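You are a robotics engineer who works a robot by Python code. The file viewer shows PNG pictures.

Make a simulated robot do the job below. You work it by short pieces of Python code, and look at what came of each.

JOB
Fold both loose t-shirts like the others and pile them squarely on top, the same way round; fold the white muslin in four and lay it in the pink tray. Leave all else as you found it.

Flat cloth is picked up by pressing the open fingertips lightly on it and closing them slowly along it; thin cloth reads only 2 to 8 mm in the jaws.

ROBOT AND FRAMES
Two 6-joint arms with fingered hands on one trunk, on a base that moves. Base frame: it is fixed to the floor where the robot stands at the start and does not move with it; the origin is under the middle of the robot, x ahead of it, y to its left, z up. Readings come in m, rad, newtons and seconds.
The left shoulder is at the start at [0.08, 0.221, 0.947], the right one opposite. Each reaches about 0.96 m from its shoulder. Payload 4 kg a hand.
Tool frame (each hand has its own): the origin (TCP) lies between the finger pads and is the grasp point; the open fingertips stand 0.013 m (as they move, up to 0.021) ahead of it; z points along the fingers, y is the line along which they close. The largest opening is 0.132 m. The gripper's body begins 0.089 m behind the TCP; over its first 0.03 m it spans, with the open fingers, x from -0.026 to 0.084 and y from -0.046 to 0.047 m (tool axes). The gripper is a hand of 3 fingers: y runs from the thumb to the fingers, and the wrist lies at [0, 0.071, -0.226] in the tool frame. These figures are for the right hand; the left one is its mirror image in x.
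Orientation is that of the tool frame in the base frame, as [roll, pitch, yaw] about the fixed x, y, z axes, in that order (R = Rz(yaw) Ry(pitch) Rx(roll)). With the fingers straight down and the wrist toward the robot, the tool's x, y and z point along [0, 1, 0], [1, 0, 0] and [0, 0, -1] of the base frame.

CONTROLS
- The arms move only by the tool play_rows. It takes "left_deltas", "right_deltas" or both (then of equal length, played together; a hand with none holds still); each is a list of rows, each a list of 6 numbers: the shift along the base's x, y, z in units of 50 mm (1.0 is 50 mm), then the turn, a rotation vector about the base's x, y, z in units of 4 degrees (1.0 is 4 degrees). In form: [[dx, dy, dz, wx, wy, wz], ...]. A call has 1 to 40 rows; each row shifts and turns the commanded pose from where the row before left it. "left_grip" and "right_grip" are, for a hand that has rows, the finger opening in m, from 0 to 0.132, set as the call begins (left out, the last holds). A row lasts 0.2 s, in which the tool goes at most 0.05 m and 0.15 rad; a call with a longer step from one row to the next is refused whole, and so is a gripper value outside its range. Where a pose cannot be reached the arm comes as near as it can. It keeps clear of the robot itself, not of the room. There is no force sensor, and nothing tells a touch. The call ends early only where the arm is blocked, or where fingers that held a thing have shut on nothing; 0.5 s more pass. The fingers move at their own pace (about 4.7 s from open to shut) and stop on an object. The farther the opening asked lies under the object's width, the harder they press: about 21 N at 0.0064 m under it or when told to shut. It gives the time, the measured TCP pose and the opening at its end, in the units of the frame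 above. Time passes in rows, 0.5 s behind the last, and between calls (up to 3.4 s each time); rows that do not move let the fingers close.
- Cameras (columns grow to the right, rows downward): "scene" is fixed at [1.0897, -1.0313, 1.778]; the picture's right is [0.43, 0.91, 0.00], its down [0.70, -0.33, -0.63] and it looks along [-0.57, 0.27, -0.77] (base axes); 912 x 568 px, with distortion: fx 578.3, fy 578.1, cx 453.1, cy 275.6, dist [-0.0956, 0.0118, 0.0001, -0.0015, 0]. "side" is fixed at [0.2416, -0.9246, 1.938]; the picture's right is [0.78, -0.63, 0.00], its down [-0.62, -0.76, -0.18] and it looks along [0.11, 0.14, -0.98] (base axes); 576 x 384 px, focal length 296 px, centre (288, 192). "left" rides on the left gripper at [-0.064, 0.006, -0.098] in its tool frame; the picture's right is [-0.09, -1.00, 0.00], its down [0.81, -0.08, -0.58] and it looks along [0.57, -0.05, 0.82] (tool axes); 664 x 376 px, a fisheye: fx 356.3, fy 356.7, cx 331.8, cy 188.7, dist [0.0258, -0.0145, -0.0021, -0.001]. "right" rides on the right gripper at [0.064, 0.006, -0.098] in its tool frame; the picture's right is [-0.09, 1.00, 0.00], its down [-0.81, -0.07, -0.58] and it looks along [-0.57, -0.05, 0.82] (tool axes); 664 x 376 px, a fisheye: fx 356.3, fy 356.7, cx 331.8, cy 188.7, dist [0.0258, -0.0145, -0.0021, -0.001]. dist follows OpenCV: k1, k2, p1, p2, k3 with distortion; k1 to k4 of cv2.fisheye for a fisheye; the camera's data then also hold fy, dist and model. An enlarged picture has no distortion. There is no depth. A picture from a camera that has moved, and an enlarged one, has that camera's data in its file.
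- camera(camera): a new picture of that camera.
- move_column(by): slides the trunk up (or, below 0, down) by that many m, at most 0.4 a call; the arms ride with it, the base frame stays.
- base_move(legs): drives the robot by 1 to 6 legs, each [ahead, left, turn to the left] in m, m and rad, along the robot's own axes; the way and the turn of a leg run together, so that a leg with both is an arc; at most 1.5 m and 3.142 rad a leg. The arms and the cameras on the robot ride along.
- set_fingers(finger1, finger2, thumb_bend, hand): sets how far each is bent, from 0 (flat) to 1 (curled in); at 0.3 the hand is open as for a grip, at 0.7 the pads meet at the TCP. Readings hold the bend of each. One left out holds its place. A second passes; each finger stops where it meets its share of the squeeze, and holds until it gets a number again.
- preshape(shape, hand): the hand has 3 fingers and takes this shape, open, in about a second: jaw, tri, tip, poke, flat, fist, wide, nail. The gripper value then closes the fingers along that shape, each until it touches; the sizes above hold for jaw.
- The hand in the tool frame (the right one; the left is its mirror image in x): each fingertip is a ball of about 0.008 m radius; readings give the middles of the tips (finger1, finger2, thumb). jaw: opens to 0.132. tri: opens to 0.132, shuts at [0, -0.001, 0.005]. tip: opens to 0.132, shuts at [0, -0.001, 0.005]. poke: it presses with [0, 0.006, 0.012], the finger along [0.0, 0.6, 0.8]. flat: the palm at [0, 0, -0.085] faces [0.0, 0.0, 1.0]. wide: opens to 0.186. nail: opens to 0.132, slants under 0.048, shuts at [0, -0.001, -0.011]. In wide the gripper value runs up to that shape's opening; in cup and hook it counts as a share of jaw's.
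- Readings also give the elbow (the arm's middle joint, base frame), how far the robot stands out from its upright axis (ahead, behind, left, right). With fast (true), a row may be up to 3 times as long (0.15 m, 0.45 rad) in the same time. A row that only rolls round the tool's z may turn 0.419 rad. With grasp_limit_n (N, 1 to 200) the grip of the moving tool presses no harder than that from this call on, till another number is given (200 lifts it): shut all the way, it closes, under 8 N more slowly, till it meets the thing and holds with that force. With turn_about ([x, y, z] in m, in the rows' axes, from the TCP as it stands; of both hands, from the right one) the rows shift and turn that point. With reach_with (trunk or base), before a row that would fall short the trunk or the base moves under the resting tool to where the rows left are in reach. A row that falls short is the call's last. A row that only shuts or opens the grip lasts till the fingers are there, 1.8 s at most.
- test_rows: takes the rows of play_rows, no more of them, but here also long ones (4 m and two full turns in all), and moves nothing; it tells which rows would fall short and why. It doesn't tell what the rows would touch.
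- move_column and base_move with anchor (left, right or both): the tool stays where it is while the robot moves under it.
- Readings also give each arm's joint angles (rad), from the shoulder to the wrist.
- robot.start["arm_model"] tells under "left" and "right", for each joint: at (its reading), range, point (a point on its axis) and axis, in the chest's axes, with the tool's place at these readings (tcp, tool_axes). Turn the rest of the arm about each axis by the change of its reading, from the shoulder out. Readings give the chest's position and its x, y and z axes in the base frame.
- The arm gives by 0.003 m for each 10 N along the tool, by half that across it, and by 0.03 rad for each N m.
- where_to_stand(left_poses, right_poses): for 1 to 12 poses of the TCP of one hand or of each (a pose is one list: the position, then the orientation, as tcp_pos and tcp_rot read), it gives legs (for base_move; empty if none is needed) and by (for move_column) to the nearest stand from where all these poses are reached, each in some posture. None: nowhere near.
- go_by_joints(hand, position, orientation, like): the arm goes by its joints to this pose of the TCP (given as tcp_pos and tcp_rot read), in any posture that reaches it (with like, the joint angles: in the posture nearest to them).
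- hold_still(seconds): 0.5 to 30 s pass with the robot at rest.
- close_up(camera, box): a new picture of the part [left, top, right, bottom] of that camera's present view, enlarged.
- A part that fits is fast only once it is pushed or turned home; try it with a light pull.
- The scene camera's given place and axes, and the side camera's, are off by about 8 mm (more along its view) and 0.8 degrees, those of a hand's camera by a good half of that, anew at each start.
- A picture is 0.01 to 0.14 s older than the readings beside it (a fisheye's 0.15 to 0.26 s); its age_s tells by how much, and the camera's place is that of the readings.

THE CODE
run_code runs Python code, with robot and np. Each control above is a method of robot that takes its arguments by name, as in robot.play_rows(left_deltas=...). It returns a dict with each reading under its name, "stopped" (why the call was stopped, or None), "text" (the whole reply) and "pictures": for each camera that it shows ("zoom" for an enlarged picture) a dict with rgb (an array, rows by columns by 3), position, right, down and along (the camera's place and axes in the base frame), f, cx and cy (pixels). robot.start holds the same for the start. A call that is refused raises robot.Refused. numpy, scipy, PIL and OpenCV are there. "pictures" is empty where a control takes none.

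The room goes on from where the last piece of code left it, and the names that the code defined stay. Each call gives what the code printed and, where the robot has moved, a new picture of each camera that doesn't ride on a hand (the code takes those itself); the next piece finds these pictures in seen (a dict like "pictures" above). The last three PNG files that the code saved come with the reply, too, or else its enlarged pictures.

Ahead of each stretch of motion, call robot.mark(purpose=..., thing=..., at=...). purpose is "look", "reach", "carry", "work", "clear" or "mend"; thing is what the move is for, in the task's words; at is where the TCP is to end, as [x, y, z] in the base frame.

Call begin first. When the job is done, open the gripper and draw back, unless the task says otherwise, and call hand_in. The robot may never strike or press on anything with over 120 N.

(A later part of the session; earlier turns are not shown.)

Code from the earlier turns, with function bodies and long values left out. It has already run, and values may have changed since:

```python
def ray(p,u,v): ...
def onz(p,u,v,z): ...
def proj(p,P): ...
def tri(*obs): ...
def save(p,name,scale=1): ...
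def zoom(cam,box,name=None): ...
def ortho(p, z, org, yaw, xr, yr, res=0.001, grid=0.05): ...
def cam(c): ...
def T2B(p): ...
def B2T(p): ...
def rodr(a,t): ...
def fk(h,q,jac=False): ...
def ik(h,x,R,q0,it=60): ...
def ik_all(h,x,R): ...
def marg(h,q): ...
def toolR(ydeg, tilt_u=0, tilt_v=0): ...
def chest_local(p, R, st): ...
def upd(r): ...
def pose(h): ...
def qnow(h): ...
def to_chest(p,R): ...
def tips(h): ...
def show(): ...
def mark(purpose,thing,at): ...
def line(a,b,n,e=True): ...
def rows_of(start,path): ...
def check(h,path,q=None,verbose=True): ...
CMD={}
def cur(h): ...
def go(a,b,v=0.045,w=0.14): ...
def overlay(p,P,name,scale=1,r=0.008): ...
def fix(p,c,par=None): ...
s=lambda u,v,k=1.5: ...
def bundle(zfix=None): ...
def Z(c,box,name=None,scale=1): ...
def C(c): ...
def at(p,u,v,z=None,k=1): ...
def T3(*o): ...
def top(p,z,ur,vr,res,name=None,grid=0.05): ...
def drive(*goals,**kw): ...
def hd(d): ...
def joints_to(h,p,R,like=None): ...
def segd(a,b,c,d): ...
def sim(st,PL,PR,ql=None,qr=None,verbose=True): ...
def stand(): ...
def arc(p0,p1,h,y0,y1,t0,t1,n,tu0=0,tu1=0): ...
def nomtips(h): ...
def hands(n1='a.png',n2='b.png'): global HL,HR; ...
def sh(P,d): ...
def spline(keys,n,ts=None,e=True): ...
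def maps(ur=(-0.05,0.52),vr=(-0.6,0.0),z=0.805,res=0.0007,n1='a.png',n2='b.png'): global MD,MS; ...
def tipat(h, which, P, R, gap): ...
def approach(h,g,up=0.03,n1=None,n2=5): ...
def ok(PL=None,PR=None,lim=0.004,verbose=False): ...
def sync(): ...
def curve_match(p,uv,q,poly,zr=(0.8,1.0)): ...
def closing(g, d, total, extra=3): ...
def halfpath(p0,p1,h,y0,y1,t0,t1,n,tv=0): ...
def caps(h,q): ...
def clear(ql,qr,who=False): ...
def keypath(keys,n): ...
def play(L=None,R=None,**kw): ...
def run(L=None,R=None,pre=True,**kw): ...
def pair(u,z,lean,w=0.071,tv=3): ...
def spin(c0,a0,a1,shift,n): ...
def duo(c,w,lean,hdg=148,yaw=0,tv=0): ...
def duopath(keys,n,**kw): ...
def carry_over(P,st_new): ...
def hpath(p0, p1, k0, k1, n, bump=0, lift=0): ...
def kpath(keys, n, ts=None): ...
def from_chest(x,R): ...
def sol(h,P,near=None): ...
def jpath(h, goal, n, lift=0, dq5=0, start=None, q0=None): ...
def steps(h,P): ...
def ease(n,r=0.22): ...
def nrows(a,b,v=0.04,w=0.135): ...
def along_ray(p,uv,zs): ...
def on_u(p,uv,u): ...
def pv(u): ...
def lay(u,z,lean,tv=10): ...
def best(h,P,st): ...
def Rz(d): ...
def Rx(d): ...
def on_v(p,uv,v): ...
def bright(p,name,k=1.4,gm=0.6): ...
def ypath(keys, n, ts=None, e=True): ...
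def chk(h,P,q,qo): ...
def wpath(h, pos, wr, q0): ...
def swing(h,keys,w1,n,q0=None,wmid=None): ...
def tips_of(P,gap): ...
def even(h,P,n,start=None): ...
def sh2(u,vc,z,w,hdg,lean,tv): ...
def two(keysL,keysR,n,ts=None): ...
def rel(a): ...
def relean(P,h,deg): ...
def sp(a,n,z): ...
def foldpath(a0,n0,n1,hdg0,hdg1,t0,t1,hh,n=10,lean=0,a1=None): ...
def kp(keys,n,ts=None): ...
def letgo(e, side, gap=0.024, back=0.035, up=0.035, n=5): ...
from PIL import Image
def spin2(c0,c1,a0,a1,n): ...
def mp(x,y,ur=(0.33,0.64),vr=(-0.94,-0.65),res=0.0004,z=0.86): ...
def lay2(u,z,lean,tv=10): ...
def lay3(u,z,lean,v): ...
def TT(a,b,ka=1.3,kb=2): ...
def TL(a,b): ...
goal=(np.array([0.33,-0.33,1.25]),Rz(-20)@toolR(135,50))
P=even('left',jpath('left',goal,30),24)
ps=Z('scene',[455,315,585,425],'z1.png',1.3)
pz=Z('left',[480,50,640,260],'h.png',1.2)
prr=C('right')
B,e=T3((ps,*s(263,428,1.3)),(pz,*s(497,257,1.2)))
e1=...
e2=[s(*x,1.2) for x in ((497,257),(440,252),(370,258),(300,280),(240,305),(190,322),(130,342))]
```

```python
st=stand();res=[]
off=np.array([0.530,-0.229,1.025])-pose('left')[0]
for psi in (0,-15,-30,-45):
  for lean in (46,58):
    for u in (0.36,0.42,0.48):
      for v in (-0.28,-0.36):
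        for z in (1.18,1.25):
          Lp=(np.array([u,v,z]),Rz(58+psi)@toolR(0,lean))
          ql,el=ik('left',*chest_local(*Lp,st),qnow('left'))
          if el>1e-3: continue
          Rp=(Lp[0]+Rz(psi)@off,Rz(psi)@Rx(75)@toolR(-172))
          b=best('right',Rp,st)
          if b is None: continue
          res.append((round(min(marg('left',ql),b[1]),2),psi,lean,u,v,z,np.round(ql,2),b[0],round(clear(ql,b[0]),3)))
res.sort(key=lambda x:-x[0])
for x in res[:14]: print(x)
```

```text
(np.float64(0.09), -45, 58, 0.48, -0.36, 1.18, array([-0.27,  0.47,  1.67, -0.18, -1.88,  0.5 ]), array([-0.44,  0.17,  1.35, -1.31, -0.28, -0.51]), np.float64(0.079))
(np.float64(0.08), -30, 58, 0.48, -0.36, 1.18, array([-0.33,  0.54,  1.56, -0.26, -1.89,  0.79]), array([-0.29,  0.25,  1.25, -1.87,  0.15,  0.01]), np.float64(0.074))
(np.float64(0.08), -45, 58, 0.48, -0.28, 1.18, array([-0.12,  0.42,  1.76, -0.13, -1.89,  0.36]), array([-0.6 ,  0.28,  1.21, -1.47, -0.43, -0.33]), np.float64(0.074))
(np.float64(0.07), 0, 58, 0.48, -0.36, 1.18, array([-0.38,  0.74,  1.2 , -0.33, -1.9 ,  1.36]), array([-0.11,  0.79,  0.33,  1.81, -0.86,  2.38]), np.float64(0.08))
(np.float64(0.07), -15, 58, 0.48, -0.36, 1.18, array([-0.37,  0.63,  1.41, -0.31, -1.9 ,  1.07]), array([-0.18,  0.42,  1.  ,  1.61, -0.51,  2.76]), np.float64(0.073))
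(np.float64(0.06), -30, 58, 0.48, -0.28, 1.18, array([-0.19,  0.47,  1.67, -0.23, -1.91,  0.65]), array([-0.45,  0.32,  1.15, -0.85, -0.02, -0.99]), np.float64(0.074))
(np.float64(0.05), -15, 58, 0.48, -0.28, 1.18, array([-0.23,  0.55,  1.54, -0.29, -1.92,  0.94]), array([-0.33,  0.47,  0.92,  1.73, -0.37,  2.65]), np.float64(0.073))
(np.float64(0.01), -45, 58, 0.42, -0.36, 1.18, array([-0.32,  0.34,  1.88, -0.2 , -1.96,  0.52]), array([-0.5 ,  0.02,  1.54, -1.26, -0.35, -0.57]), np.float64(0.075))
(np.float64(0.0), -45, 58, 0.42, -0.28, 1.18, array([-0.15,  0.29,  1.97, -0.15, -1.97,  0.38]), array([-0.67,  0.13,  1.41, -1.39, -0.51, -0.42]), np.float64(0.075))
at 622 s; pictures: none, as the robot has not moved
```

```python
res=[]
for psi in (0,-12,-25):
  for lean in (58,70,80):
    for u in (0.40,0.45):
      for v in (-0.33,-0.40):
        for z in (1.12,1.18):
          Lp=(np.array([u,v,z]),Rz(58+psi)@toolR(0,lean))
          ql,el=ik('left',*chest_local(*Lp,st),qnow('left'))
          if el>1e-3: continue
          for tl in (55,70):
            Rp=(Lp[0]+Rz(psi)@off,Rz(psi)@Rx(tl)@toolR(-170))
            qr,er=ik('right',*chest_local(*Rp,st),np.array([-0.15,0.3,1.3,1.2,-0.9,2.5]))
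            if er>1e-3: continue
            res.append((round(min(marg('left',ql),marg('right',qr),abs(qr[4])-0.3),2),psi,lean,u,v,z,tl,np.round(ql,2),np.round(qr,2),round(clear(ql,qr),3)))
res.sort(key=lambda x:-x[0])
for x in res[:14]: print(x)
```

```text
(np.float64(0.34), -12, 80, 0.45, -0.4, 1.12, 70, array([-0.55,  0.52,  1.2 , -0.69, -1.6 ,  1.37]), array([-0.09,  0.41,  0.89,  1.68, -0.64,  2.54]), np.float64(0.043))
(np.float64(0.32), 0, 80, 0.45, -0.4, 1.12, 55, array([-0.56,  0.67,  0.93, -0.7 , -1.65,  1.6 ]), array([-0.1 ,  0.56,  0.81,  1.27, -0.79,  2.67]), np.float64(0.01))
(np.float64(0.31), 0, 80, 0.45, -0.33, 1.12, 55, array([-0.46,  0.54,  1.17, -0.7 , -1.66,  1.46]), array([-0.22,  0.58,  0.76,  1.28, -0.67,  2.7 ]), np.float64(0.013))
(np.float64(0.28), -12, 70, 0.45, -0.4, 1.12, 70, array([-0.52,  0.54,  1.27, -0.52, -1.69,  1.3 ]), array([-0.09,  0.41,  0.89,  1.68, -0.64,  2.54]), np.float64(0.059))
(np.float64(0.28), -12, 80, 0.4, -0.4, 1.12, 70, array([-0.61,  0.4 ,  1.39, -0.7 , -1.69,  1.37]), array([-0.09,  0.23,  1.14,  1.56, -0.64,  2.68]), np.float64(0.043))
(np.float64(0.25), 0, 70, 0.45, -0.4, 1.12, 55, array([-0.52,  0.67,  1.05, -0.53, -1.72,  1.53]), array([-0.1 ,  0.56,  0.81,  1.27, -0.79,  2.67]), np.float64(0.029))
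(np.float64(0.23), 0, 70, 0.45, -0.33, 1.12, 55, array([-0.42,  0.55,  1.25, -0.53, -1.74,  1.4 ]), array([-0.22,  0.58,  0.76,  1.28, -0.67,  2.7 ]), np.float64(0.029))
(np.float64(0.22), 0, 80, 0.4, -0.33, 1.12, 70, array([-0.51,  0.41,  1.38, -0.71, -1.75,  1.45]), array([-0.19,  0.44,  0.83,  1.65, -0.76,  2.52]), np.float64(0.043))
(np.float64(0.21), 0, 80, 0.4, -0.4, 1.12, 70, array([-0.61,  0.53,  1.18, -0.71, -1.76,  1.58]), array([-0.05,  0.43,  0.85,  1.6 , -0.89,  2.54]), np.float64(0.043))
(np.float64(0.21), -12, 70, 0.45, -0.33, 1.12, 70, array([-0.41,  0.44,  1.43, -0.5 , -1.7 ,  1.18]), array([-0.23,  0.43,  0.85,  1.77, -0.51,  2.48]), np.float64(0.059))
(np.float64(0.21), -12, 80, 0.45, -0.33, 1.12, 70, array([-0.45,  0.41,  1.38, -0.67, -1.59,  1.25]), array([-0.23,  0.43,  0.85,  1.77, -0.51,  2.48]), np.float64(0.043))
(np.float64(0.19), 0, 80, 0.45, -0.4, 1.18, 70, array([-0.56,  0.68,  1.1 , -0.71, -1.78,  1.49]), array([-0.05,  0.55,  0.84,  1.51, -0.89,  2.68]), np.float64(0.043))
(np.float64(0.19), -12, 70, 0.4, -0.33, 1.12, 70, array([-0.45,  0.32,  1.61, -0.52, -1.77,  1.19]), array([-0.25,  0.25,  1.11,  1.61, -0.49,  2.66]), np.float64(0.059))
(np.float64(0.19), -12, 70, 0.4, -0.4, 1.12, 70, array([-0.57,  0.42,  1.46, -0.53, -1.78,  1.31]), array([-0.09,  0.23,  1.14,  1.56, -0.64,  2.68]), np.float64(0.059))
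at 622 s; pictures: none, as the robot has not moved
```

```python
psi=-8
Lp=(np.array([0.44,-0.385,1.135]),Rz(58+psi)@toolR(0,66))
RR=Rz(psi)@Rx(72)@toolR(-170)
Bx=Lp[0]+Rz(psi)@off
Rp=(Bx-RR[:,2]*0.085+[0,0,-0.01],RR)
PL=even('left',line(cur('left'),Lp,24),24)
PR=even('right',jpath('right',Rp,30),24)
print(steps('left',PL),steps('right',PR),ok(PL,PR,verbose=True),np.round([p[0] for p in PR[::4]],3))
```

```text
left [-0.49  0.55  1.09 -0.46 -1.84  1.07] [-0.01  0.79  1.35 -0.1  -1.8   1.31]
right [-0.14 -0.01  1.    0.47 -0.97  2.46] [ 0.06  0.38  2.    1.56 -0.86  2.68]
clear 0.097
(np.float64(0.012), np.float64(0.019)) (np.float64(0.012), np.float64(0.074)) True [[ 0.323 -0.578  1.074]
 [ 0.334 -0.557  1.047]
 [ 0.35  -0.531  1.021]
 [ 0.366 -0.515  1.012]
 [ 0.385 -0.51   1.015]
 [ 0.407 -0.516  1.025]]
at 622 s; pictures: none, as the robot has not moved
```

```python
mark('reach','white muslin',Bx)
run(L=PL,R=PR,rg=0.036)
ps=Z('scene',[270,260,450,410],'z1.png',1.2)
pl=C('left');prr=C('right')
im=np.vstack([pl['rgb'],prr['rgb']]);Image.fromarray(im).resize((1328,1504),Image.LANCZOS).save('h.png')
```

```text
t 628.3 stopped None base [-0.245 -0.433] -4.4 chest z 1.52
  left [ 0.4395 -0.3853  1.1353] y [0.26 0.31 0.91] z [ 0.59  0.7  -0.41] gap 0.0 q [-0.49  0.54  1.36 -0.46 -1.8   1.31] tipz [1.1369 1.1383 1.1275]
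  right [ 0.4128 -0.5202  1.0296] y [-0.98  0.08 -0.16] z [ 0.13  0.94 -0.31] gap 0.0364 q [ 0.06  0.37  1.04  1.54 -0.86  2.7 ] tipz [1.0121 1.0356 1.0333]
at 630 s; pictures: scene, side, z1.png, h.png
```

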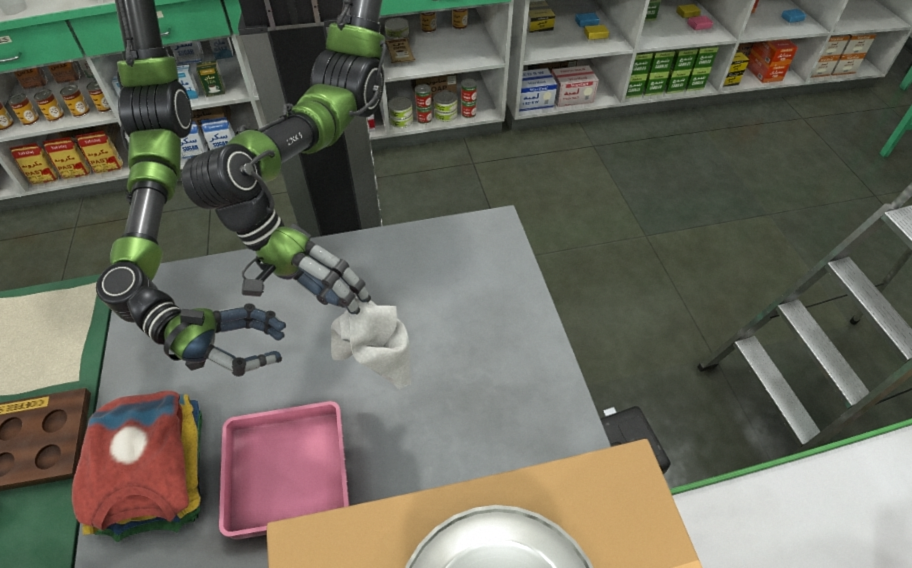

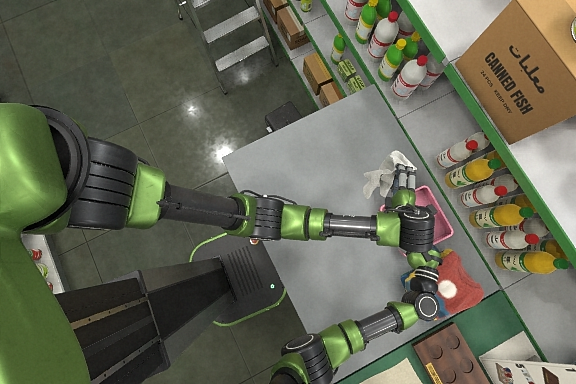

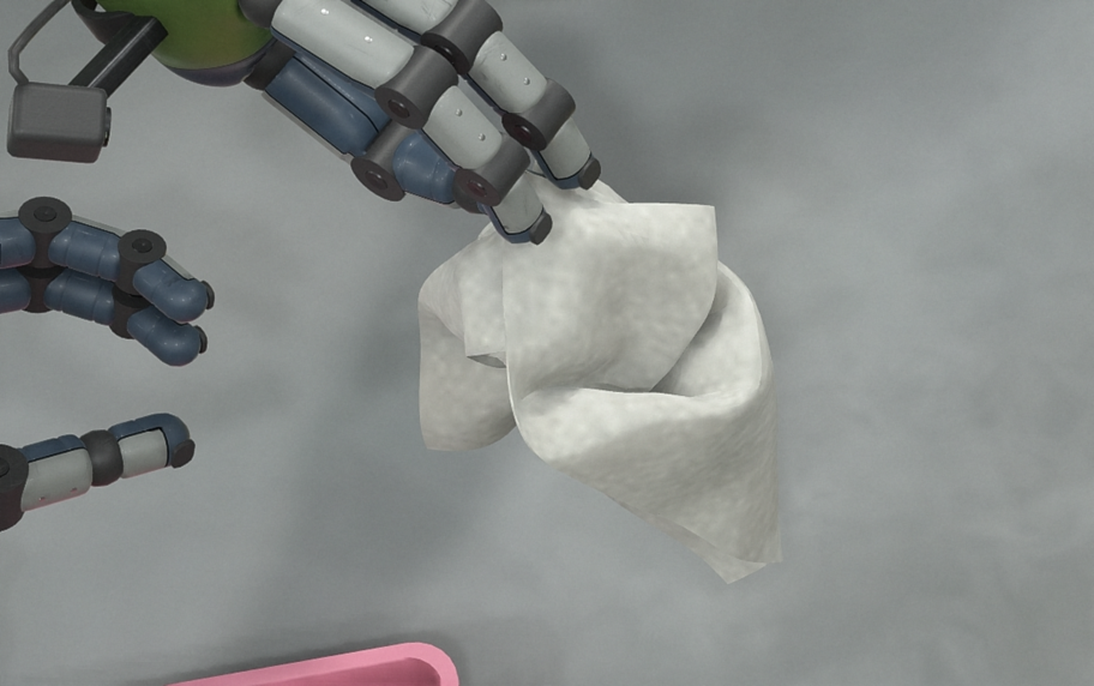

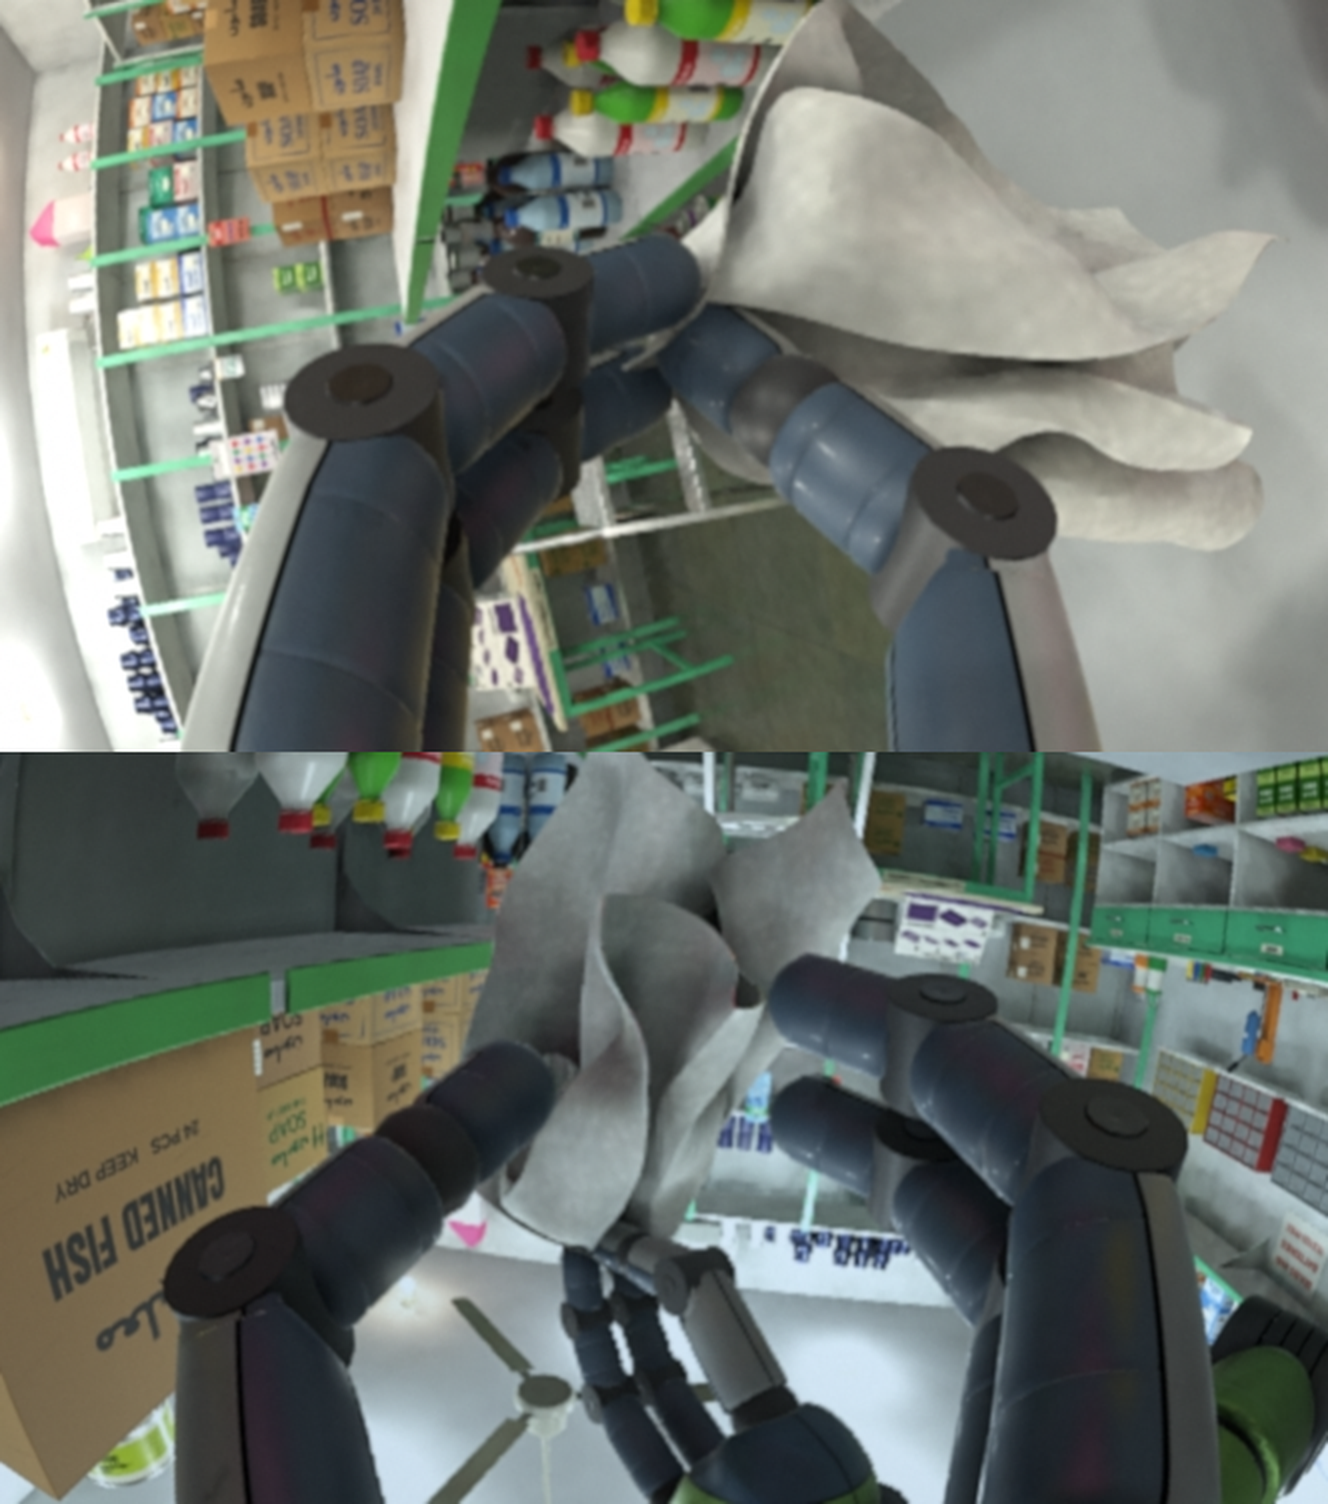

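```python
pz=Z('right',[240,10,440,210],'h.png',1.3)
B,e=T3((ps,*s(427,449,1.2)),(pl,*s(1281,238,2)),(prr,*s(603,896-752,2)));print(B,e)
print(T3((ps,*s(427,449,1.2)),(prr,*s(603,896-752,2))))
e1=[s(x,y-752,2) for x,y in ((603,896),(601,930),(610,975),(630,1015),(645,1060),(647,1120),(640,1180),(615,1230))]
e2=[s(x,y-752,2) for x,y in ((603,896),(640,895),(680,905),(715,930),(735,970))]
for uv in ((422,420),(420,380),(420,340),(419,305)): print('e1',curve_match(ps,s(*uv,1.2),prr,e1,(0.95,1.12)))
for uv in ((450,450),(475,449),(500,440),(513,428)): print('e2',curve_match(ps,s(*uv,1.2),prr,e2,(0.95,1.12)))
print('other',T3((pl,*s(1251,432,2)),(prr,*s(757,1008-752,2))))
```

```text
[ 0.4409 -0.439   0.9983] 0.0027
(array([ 0.4403, -0.4417,  0.9973]), 0.0002)
e1 (array([ 0.4385, -0.4405,  1.0139]), np.float64(0.1))
e1 (array([ 0.4319, -0.4381,  1.0284]), np.float64(0.2))
e1 (array([ 0.4268, -0.435 ,  1.0446]), np.float64(0.2))
e1 (array([ 0.4258, -0.4321,  1.0633]), np.float64(0.2))
e2 (array([ 0.4418, -0.434 ,  0.9969]), np.float64(0.2))
e2 (array([ 0.4433, -0.4255,  0.9969]), np.float64(0.2))
e2 (array([ 0.4411, -0.4167,  0.996 ]), np.float64(0.3))
e2 (array([ 0.437 , -0.4118,  0.9956]), np.float64(0.1))
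other (array([ 0.3991, -0.4293,  1.0246]), 0.0022)
at 633 s; pictures: h.png
```

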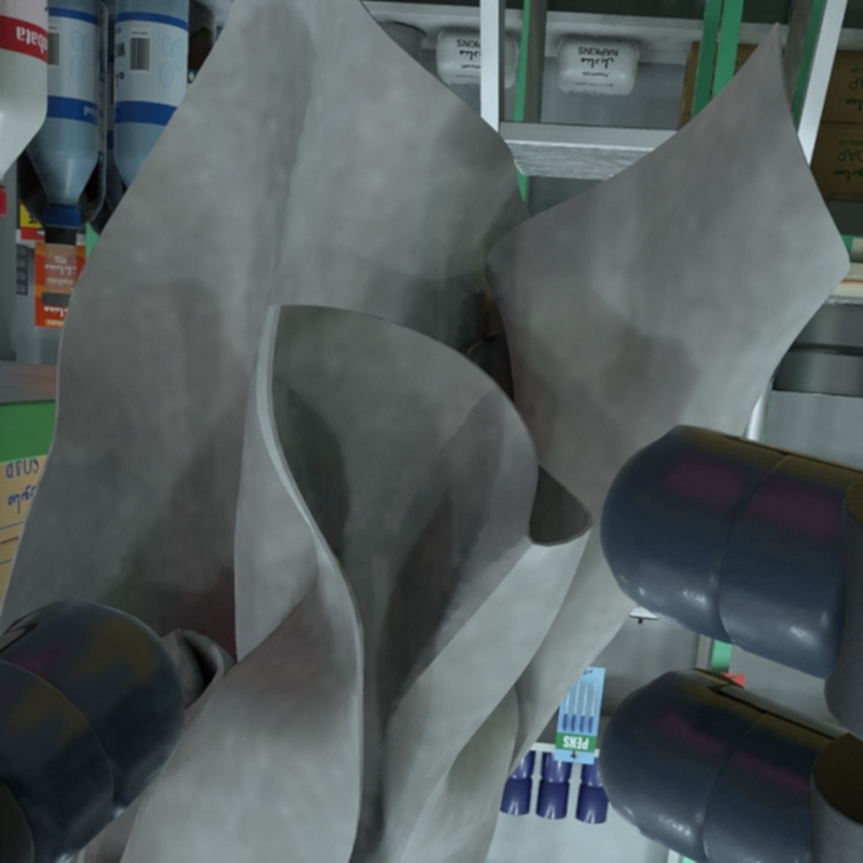

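```python
gB=(np.array([0.4415,-0.4325,1.0135]),RR)
P=spline([cur('right'),(gB[0]-np.array([0.006,0.04,-0.006]),RR),gB],10)
run(R=P,rg=0.026)
pz=Z('right',[240,60,440,260],'h.png',1.3)
ps=Z('scene',[290,280,430,400],'z1.png',1.2)
```

```text
t 639.7 stopped None base [-0.245 -0.433] -4.4 chest z 1.52
  left [ 0.4399 -0.3847  1.1344] y [0.26 0.31 0.91] z [ 0.59  0.7  -0.41] gap 0.0 q [-0.49  0.54  1.35 -0.46 -1.8   1.31] tipz [1.136  1.1374 1.1266]
  right [ 0.4417 -0.4324  1.0146] y [-0.98  0.08 -0.16] z [ 0.13  0.94 -0.31] gap 0.0266 q [-0.12  0.48  0.81  1.7  -0.7   2.52] tipz [0.9978 1.0217 1.0171]
at 641 s; pictures: scene, side, h.png, z1.png
```

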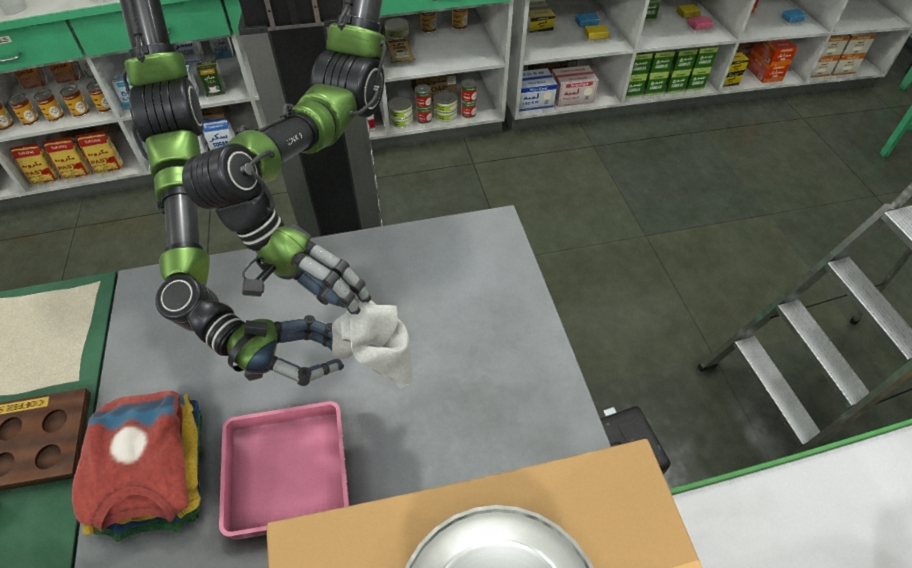

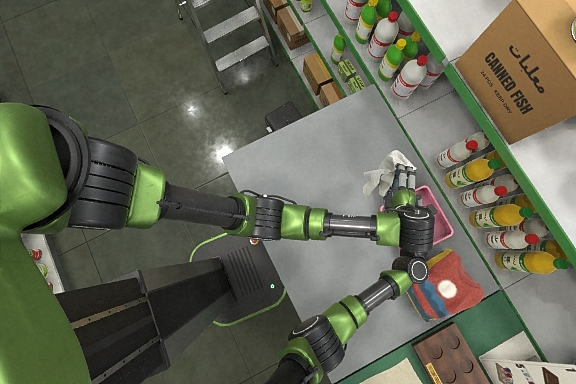

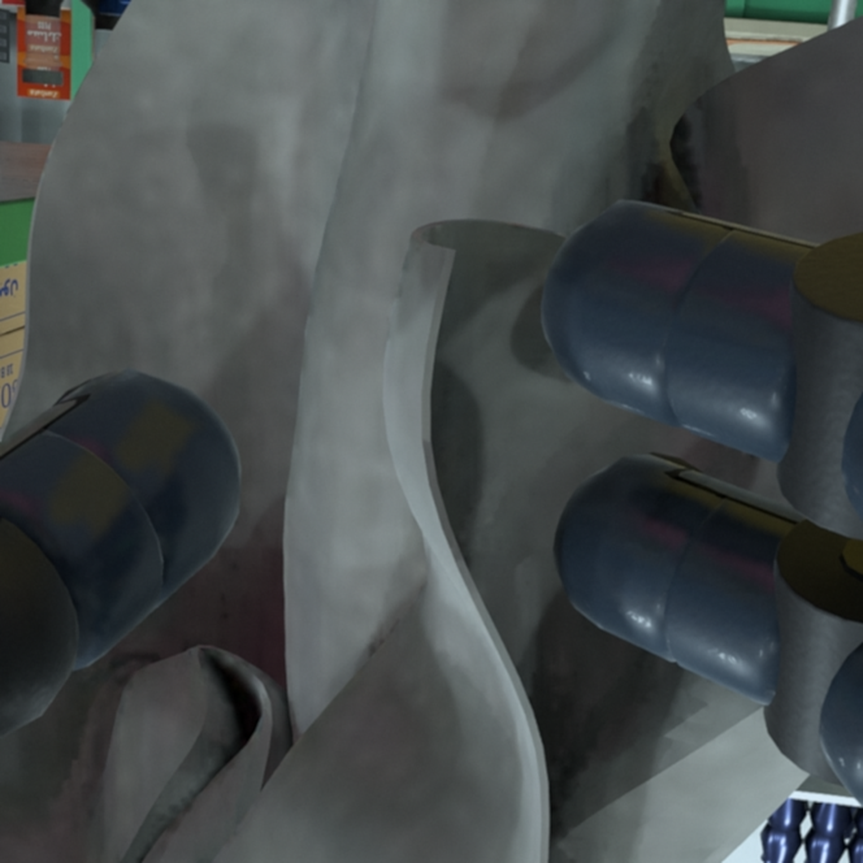

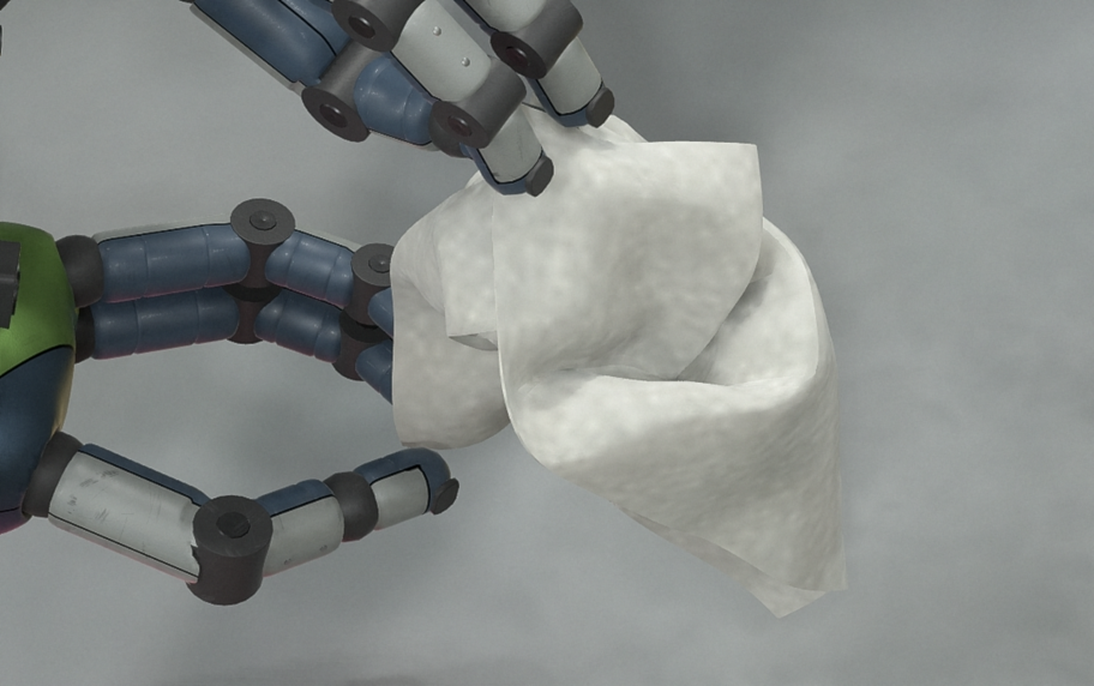

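```python
g=cur('right');g2=sh(g,(-0.002,0.002,0))
run(R=line(g,g2,3)+[g2]*3,rg=0)
pz=Z('right',[240,60,440,260],'h.png',1.0)
pzl=Z('left',[290,90,420,220],'h2.png',1.3)
pd=Z('side',[350,135,440,215],'z2.png',1.8)
```

```text
t 647.5 stopped None base [-0.245 -0.433] -4.4 chest z 1.52
  left [ 0.44   -0.3847  1.1344] y [0.26 0.31 0.91] z [ 0.59  0.7  -0.41] gap 0.0 q [-0.49  0.54  1.35 -0.46 -1.8   1.31] tipz [1.136  1.1374 1.1266]
  right [ 0.4395 -0.4305  1.0141] y [-0.98  0.08 -0.16] z [ 0.13  0.94 -0.31] gap 0.0 q [-0.12  0.48  0.82  1.7  -0.69  2.53] tipz [1.0009 1.023  1.0136]
at 649 s; pictures: scene, side, h.png, h2.png, z2.png
```

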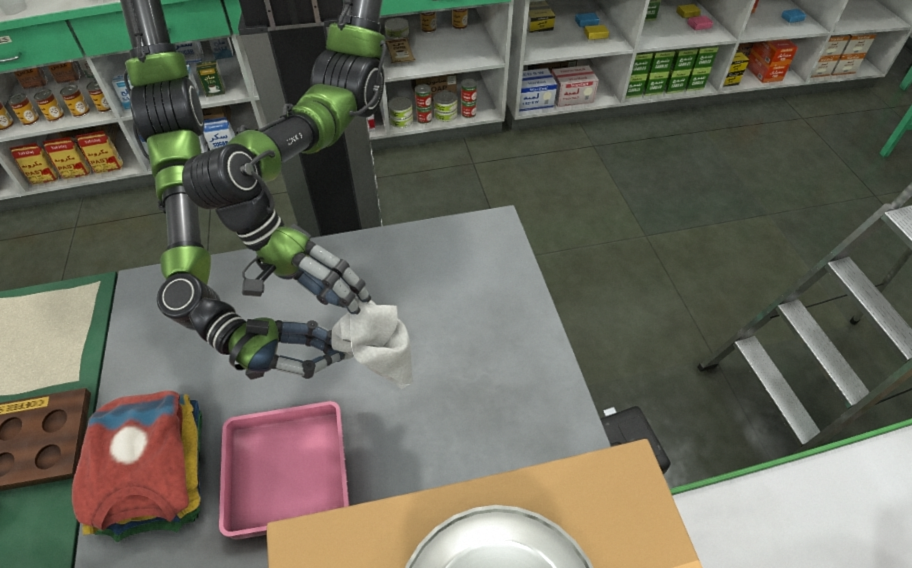

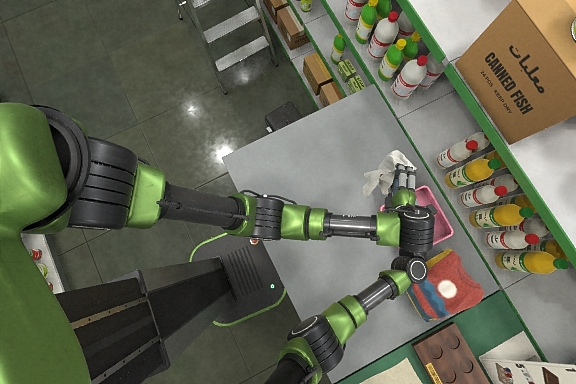

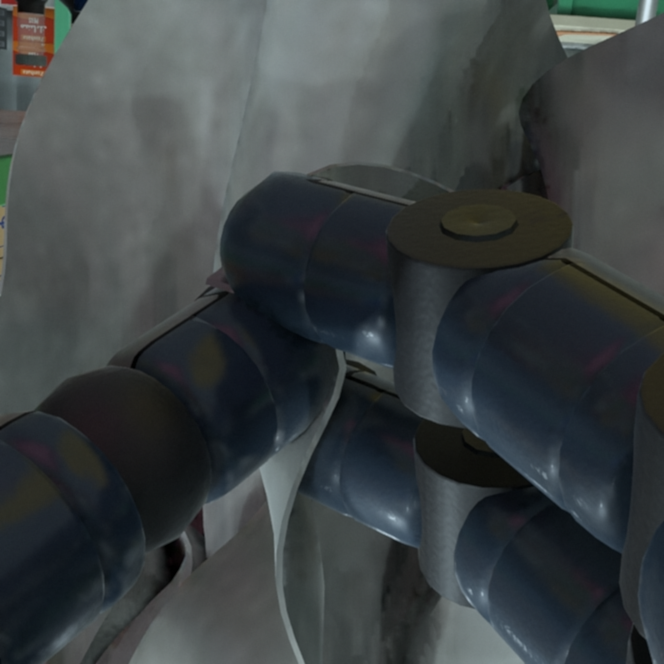

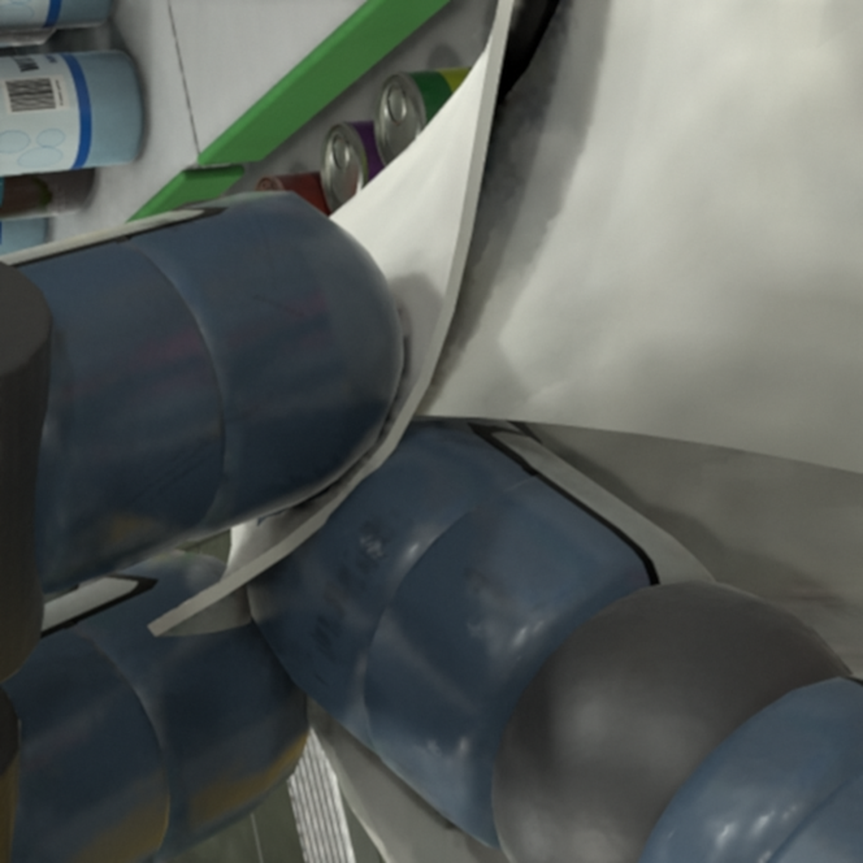

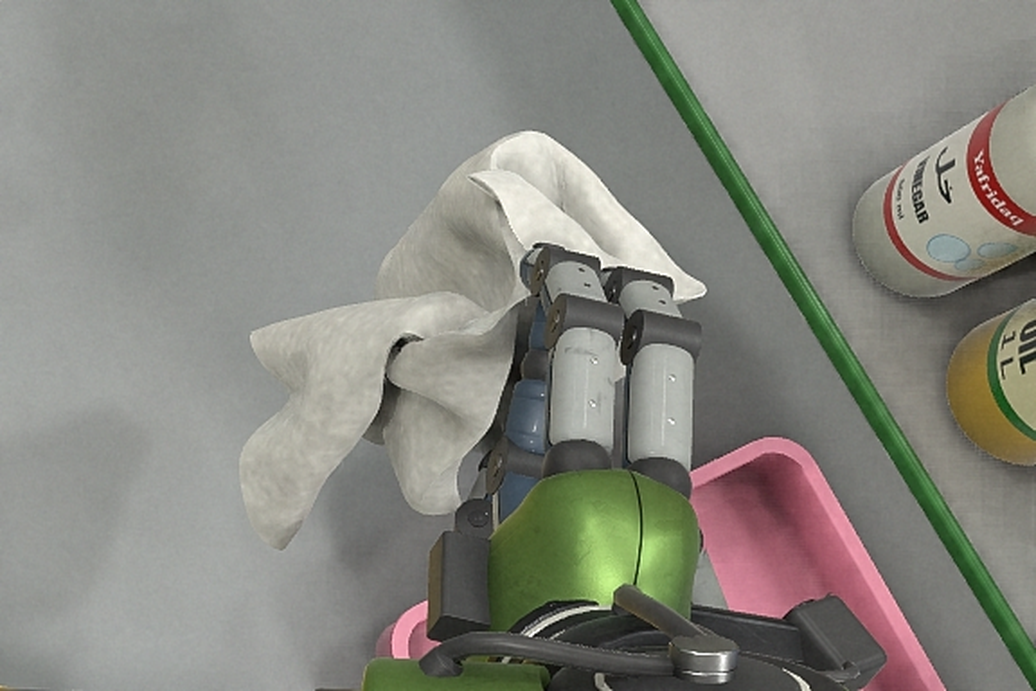

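```python
st=stand()
for Rg in ((np.array([0.33,-0.47,1.29]),toolR(-150,40,5)),(np.array([0.36,-0.47,1.29]),toolR(-150,40,5)),(np.array([0.36,-0.47,1.29]),toolR(-155,30,10))):
    print(best('right',Rg,st))
for Lg in ((np.array([0.36,-0.22,1.03]),Rz(8)@Rx(-70)@toolR(168)),(np.array([0.36,-0.28,1.02]),Rz(8)@Rx(-70)@toolR(168)),(np.array([0.36,-0.40,1.0]),Rz(8)@Rx(-70)@toolR(168))):
    print(best('left',Lg,st))
```

```text
(array([-0.48,  0.23,  2.29, -0.02, -1.15,  2.9 ]), np.float64(0.11))
(array([-0.45,  0.28,  2.2 ,  0.01, -1.12,  2.87]), np.float64(0.13))
None
(array([ 0.54,  0.23,  1.24,  1.46, -1.2 ,  2.71]), np.float64(0.29))
(array([ 0.41,  0.17,  1.3 ,  1.47, -1.07,  2.71]), np.float64(0.29))
(array([ 0.14,  0.11,  1.3 ,  1.53, -0.79,  2.68]), np.float64(0.32))
at 649 s; pictures: none, as the robot has not moved
```

```python
Rg=(np.array([0.36,-0.47,1.29]),toolR(-138,38,8));print(best('right',Rg,st))
Lg=(np.array([0.36,-0.21,1.04]),Rz(8)@Rx(-66)@toolR(166))
a=cur('left')
L1=[a]*2+line(a,sh(a,(-0.012,-0.008,0.02)),3)
q1=ik('left',*to_chest(*L1[-1]),qnow('left'))[0]
qg=sol('left',Lg)
L2,Qs=swing('left',[L1[-1][0],(0.42,-0.30,1.15),(0.39,-0.22,1.10),Lg[0]],qg[3:],30,q0=q1);L2[-1]=Lg
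PL=L1+even('left',L2,26,start=L1[-1])
b=cur('right')
PR=[b]*9+even('right',jpath('right',Rg,30),24)
PL=PL+[PL[-1]]*(len(PR)-len(PL))
print(steps('left',PL),steps('right',PR),ok(PL,PR,verbose=True))
print(np.round([np.r_[x[0],y[0]] for x,y in zip(PL,PR)][::3],3))
```

```text
(array([-0.38,  0.31,  2.19,  0.25, -1.2 ,  2.66]), np.float64(0.34))
left [-0.51  0.24  1.3  -0.47 -1.86  1.3 ] [ 0.55  0.55  1.87  1.4  -1.22  2.72]
right [-0.38  0.31  0.79  0.25 -1.2   2.51] [-0.12  0.49  2.19  1.72 -0.69  2.66]
clear 0.066
(np.float64(0.017), np.float64(0.152)) (np.float64(0.02), np.float64(0.094)) True
[[ 0.44  -0.385  1.135  0.44  -0.43   1.014]
 [ 0.432 -0.39   1.149  0.44  -0.43   1.014]
 [ 0.428 -0.386  1.155  0.44  -0.43   1.014]
 [ 0.427 -0.358  1.157  0.439 -0.429  1.016]
 [ 0.422 -0.313  1.153  0.434 -0.415  1.034]
 [ 0.411 -0.267  1.136  0.423 -0.399  1.066]
 [ 0.396 -0.231  1.111  0.413 -0.392  1.1  ]
 [ 0.383 -0.212  1.086  0.405 -0.397  1.141]
 [ 0.371 -0.208  1.064  0.394 -0.416  1.193]
 [ 0.363 -0.209  1.047  0.379 -0.443  1.245]
 [ 0.36  -0.21   1.04   0.364 -0.465  1.282]]
at 649 s; pictures: none, as the robot has not moved
```

```python
PL=L1+even('left',L2,29,start=L1[-1])
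PR=[b]*9+even('right',jpath('right',Rg,30),25)
print(steps('left',PL),steps('right',PR),len(PL),len(PR))
mark('carry','white muslin',Rg[0])
run(L=PL,R=PR,lg=0.036)
ps=Z('scene',[190,160,450,400],'z1.png',1.2)
pl=C('left');prr=C('right')
im=np.vstack([pl['rgb'],prr['rgb']]);Image.fromarray(im).resize((1328,1504),Image.LANCZOS).save('h.png')
```

```text
(np.float64(0.015), np.float64(0.137)) (np.float64(0.019), np.float64(0.09)) 34 34
t 658.4 stopped None base [-0.245 -0.433] -4.4 chest z 1.52
  left [ 0.3602 -0.2103  1.0397] y [-0.97 -0.04 -0.22] z [ 0.13 -0.9  -0.41] gap 0.0374 q [ 0.55  0.23  1.32  1.4  -1.22  2.73] tipz [1.0212 1.0433 1.0436]
  right [ 0.3597 -0.4706  1.2909] y [-0.56 -0.63 -0.54] z [ 0.61  0.12 -0.78] gap 0.0 q [-0.38  0.31  2.2   0.24 -1.21  2.66] tipz [1.2908 1.2812 1.2911]
at 660 s; pictures: scene, side, z1.png, h.png
```

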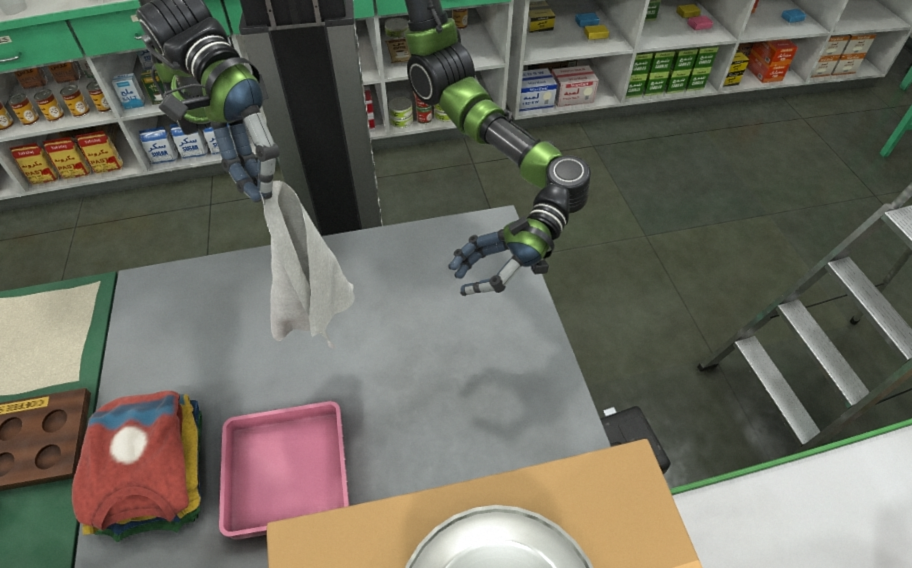

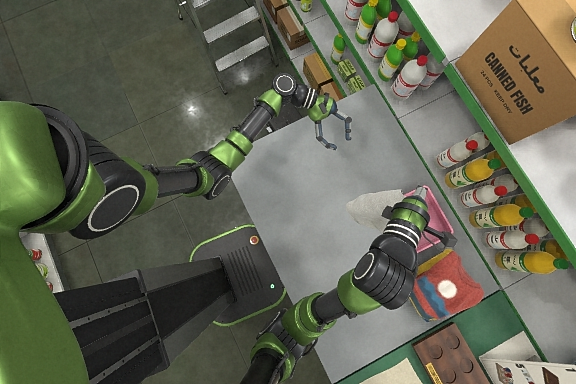

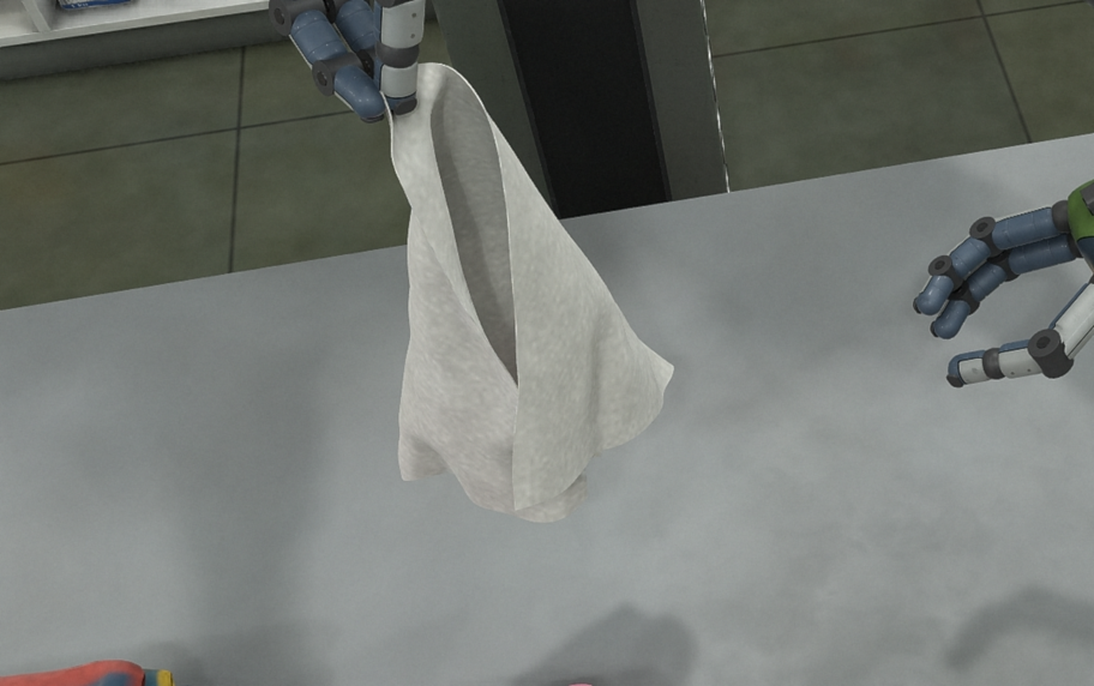

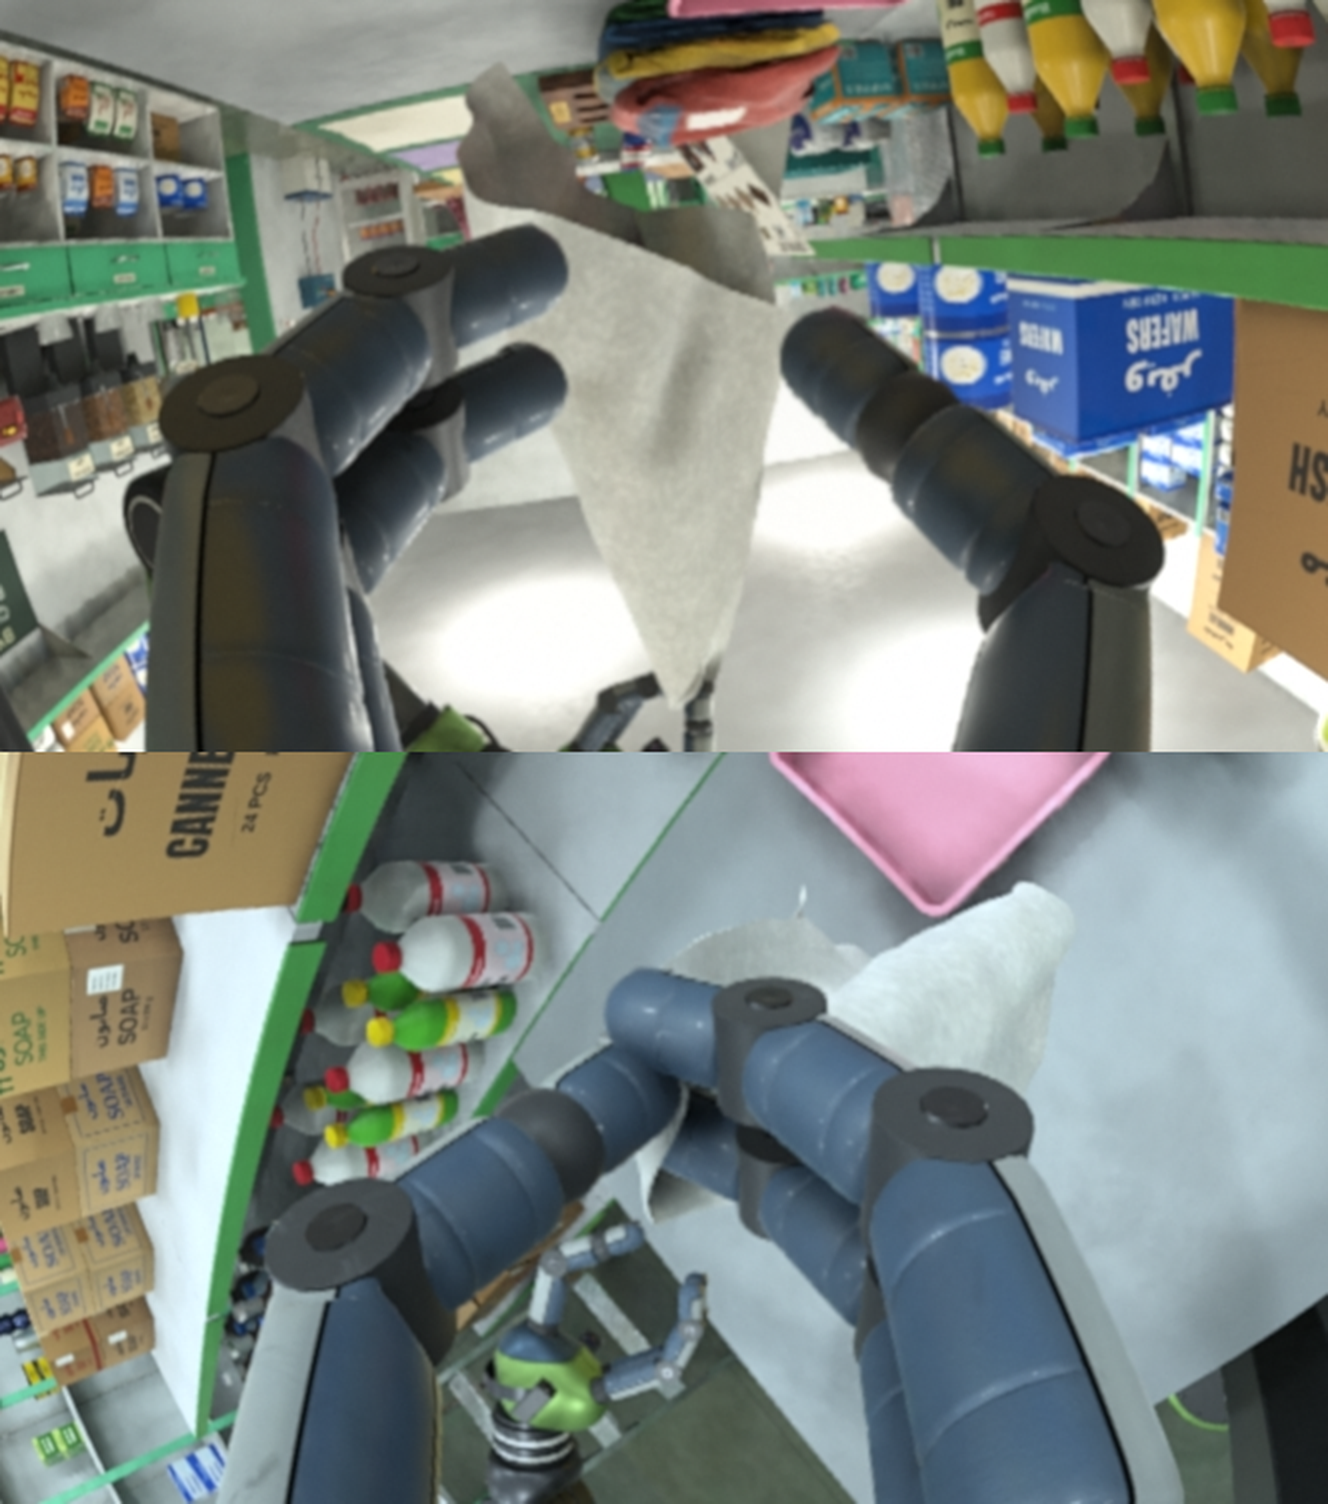

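```python
ps=Z('scene',[245,240,385,365],'z1.png',1.2)
pl=Z('left',[220,10,440,230],'h.png',1.4)
prr=Z('right',[320,40,560,200],'h2.png',1.4)
```

```text
at 661 s; pictures: z1.png, h.png, h2.png
```

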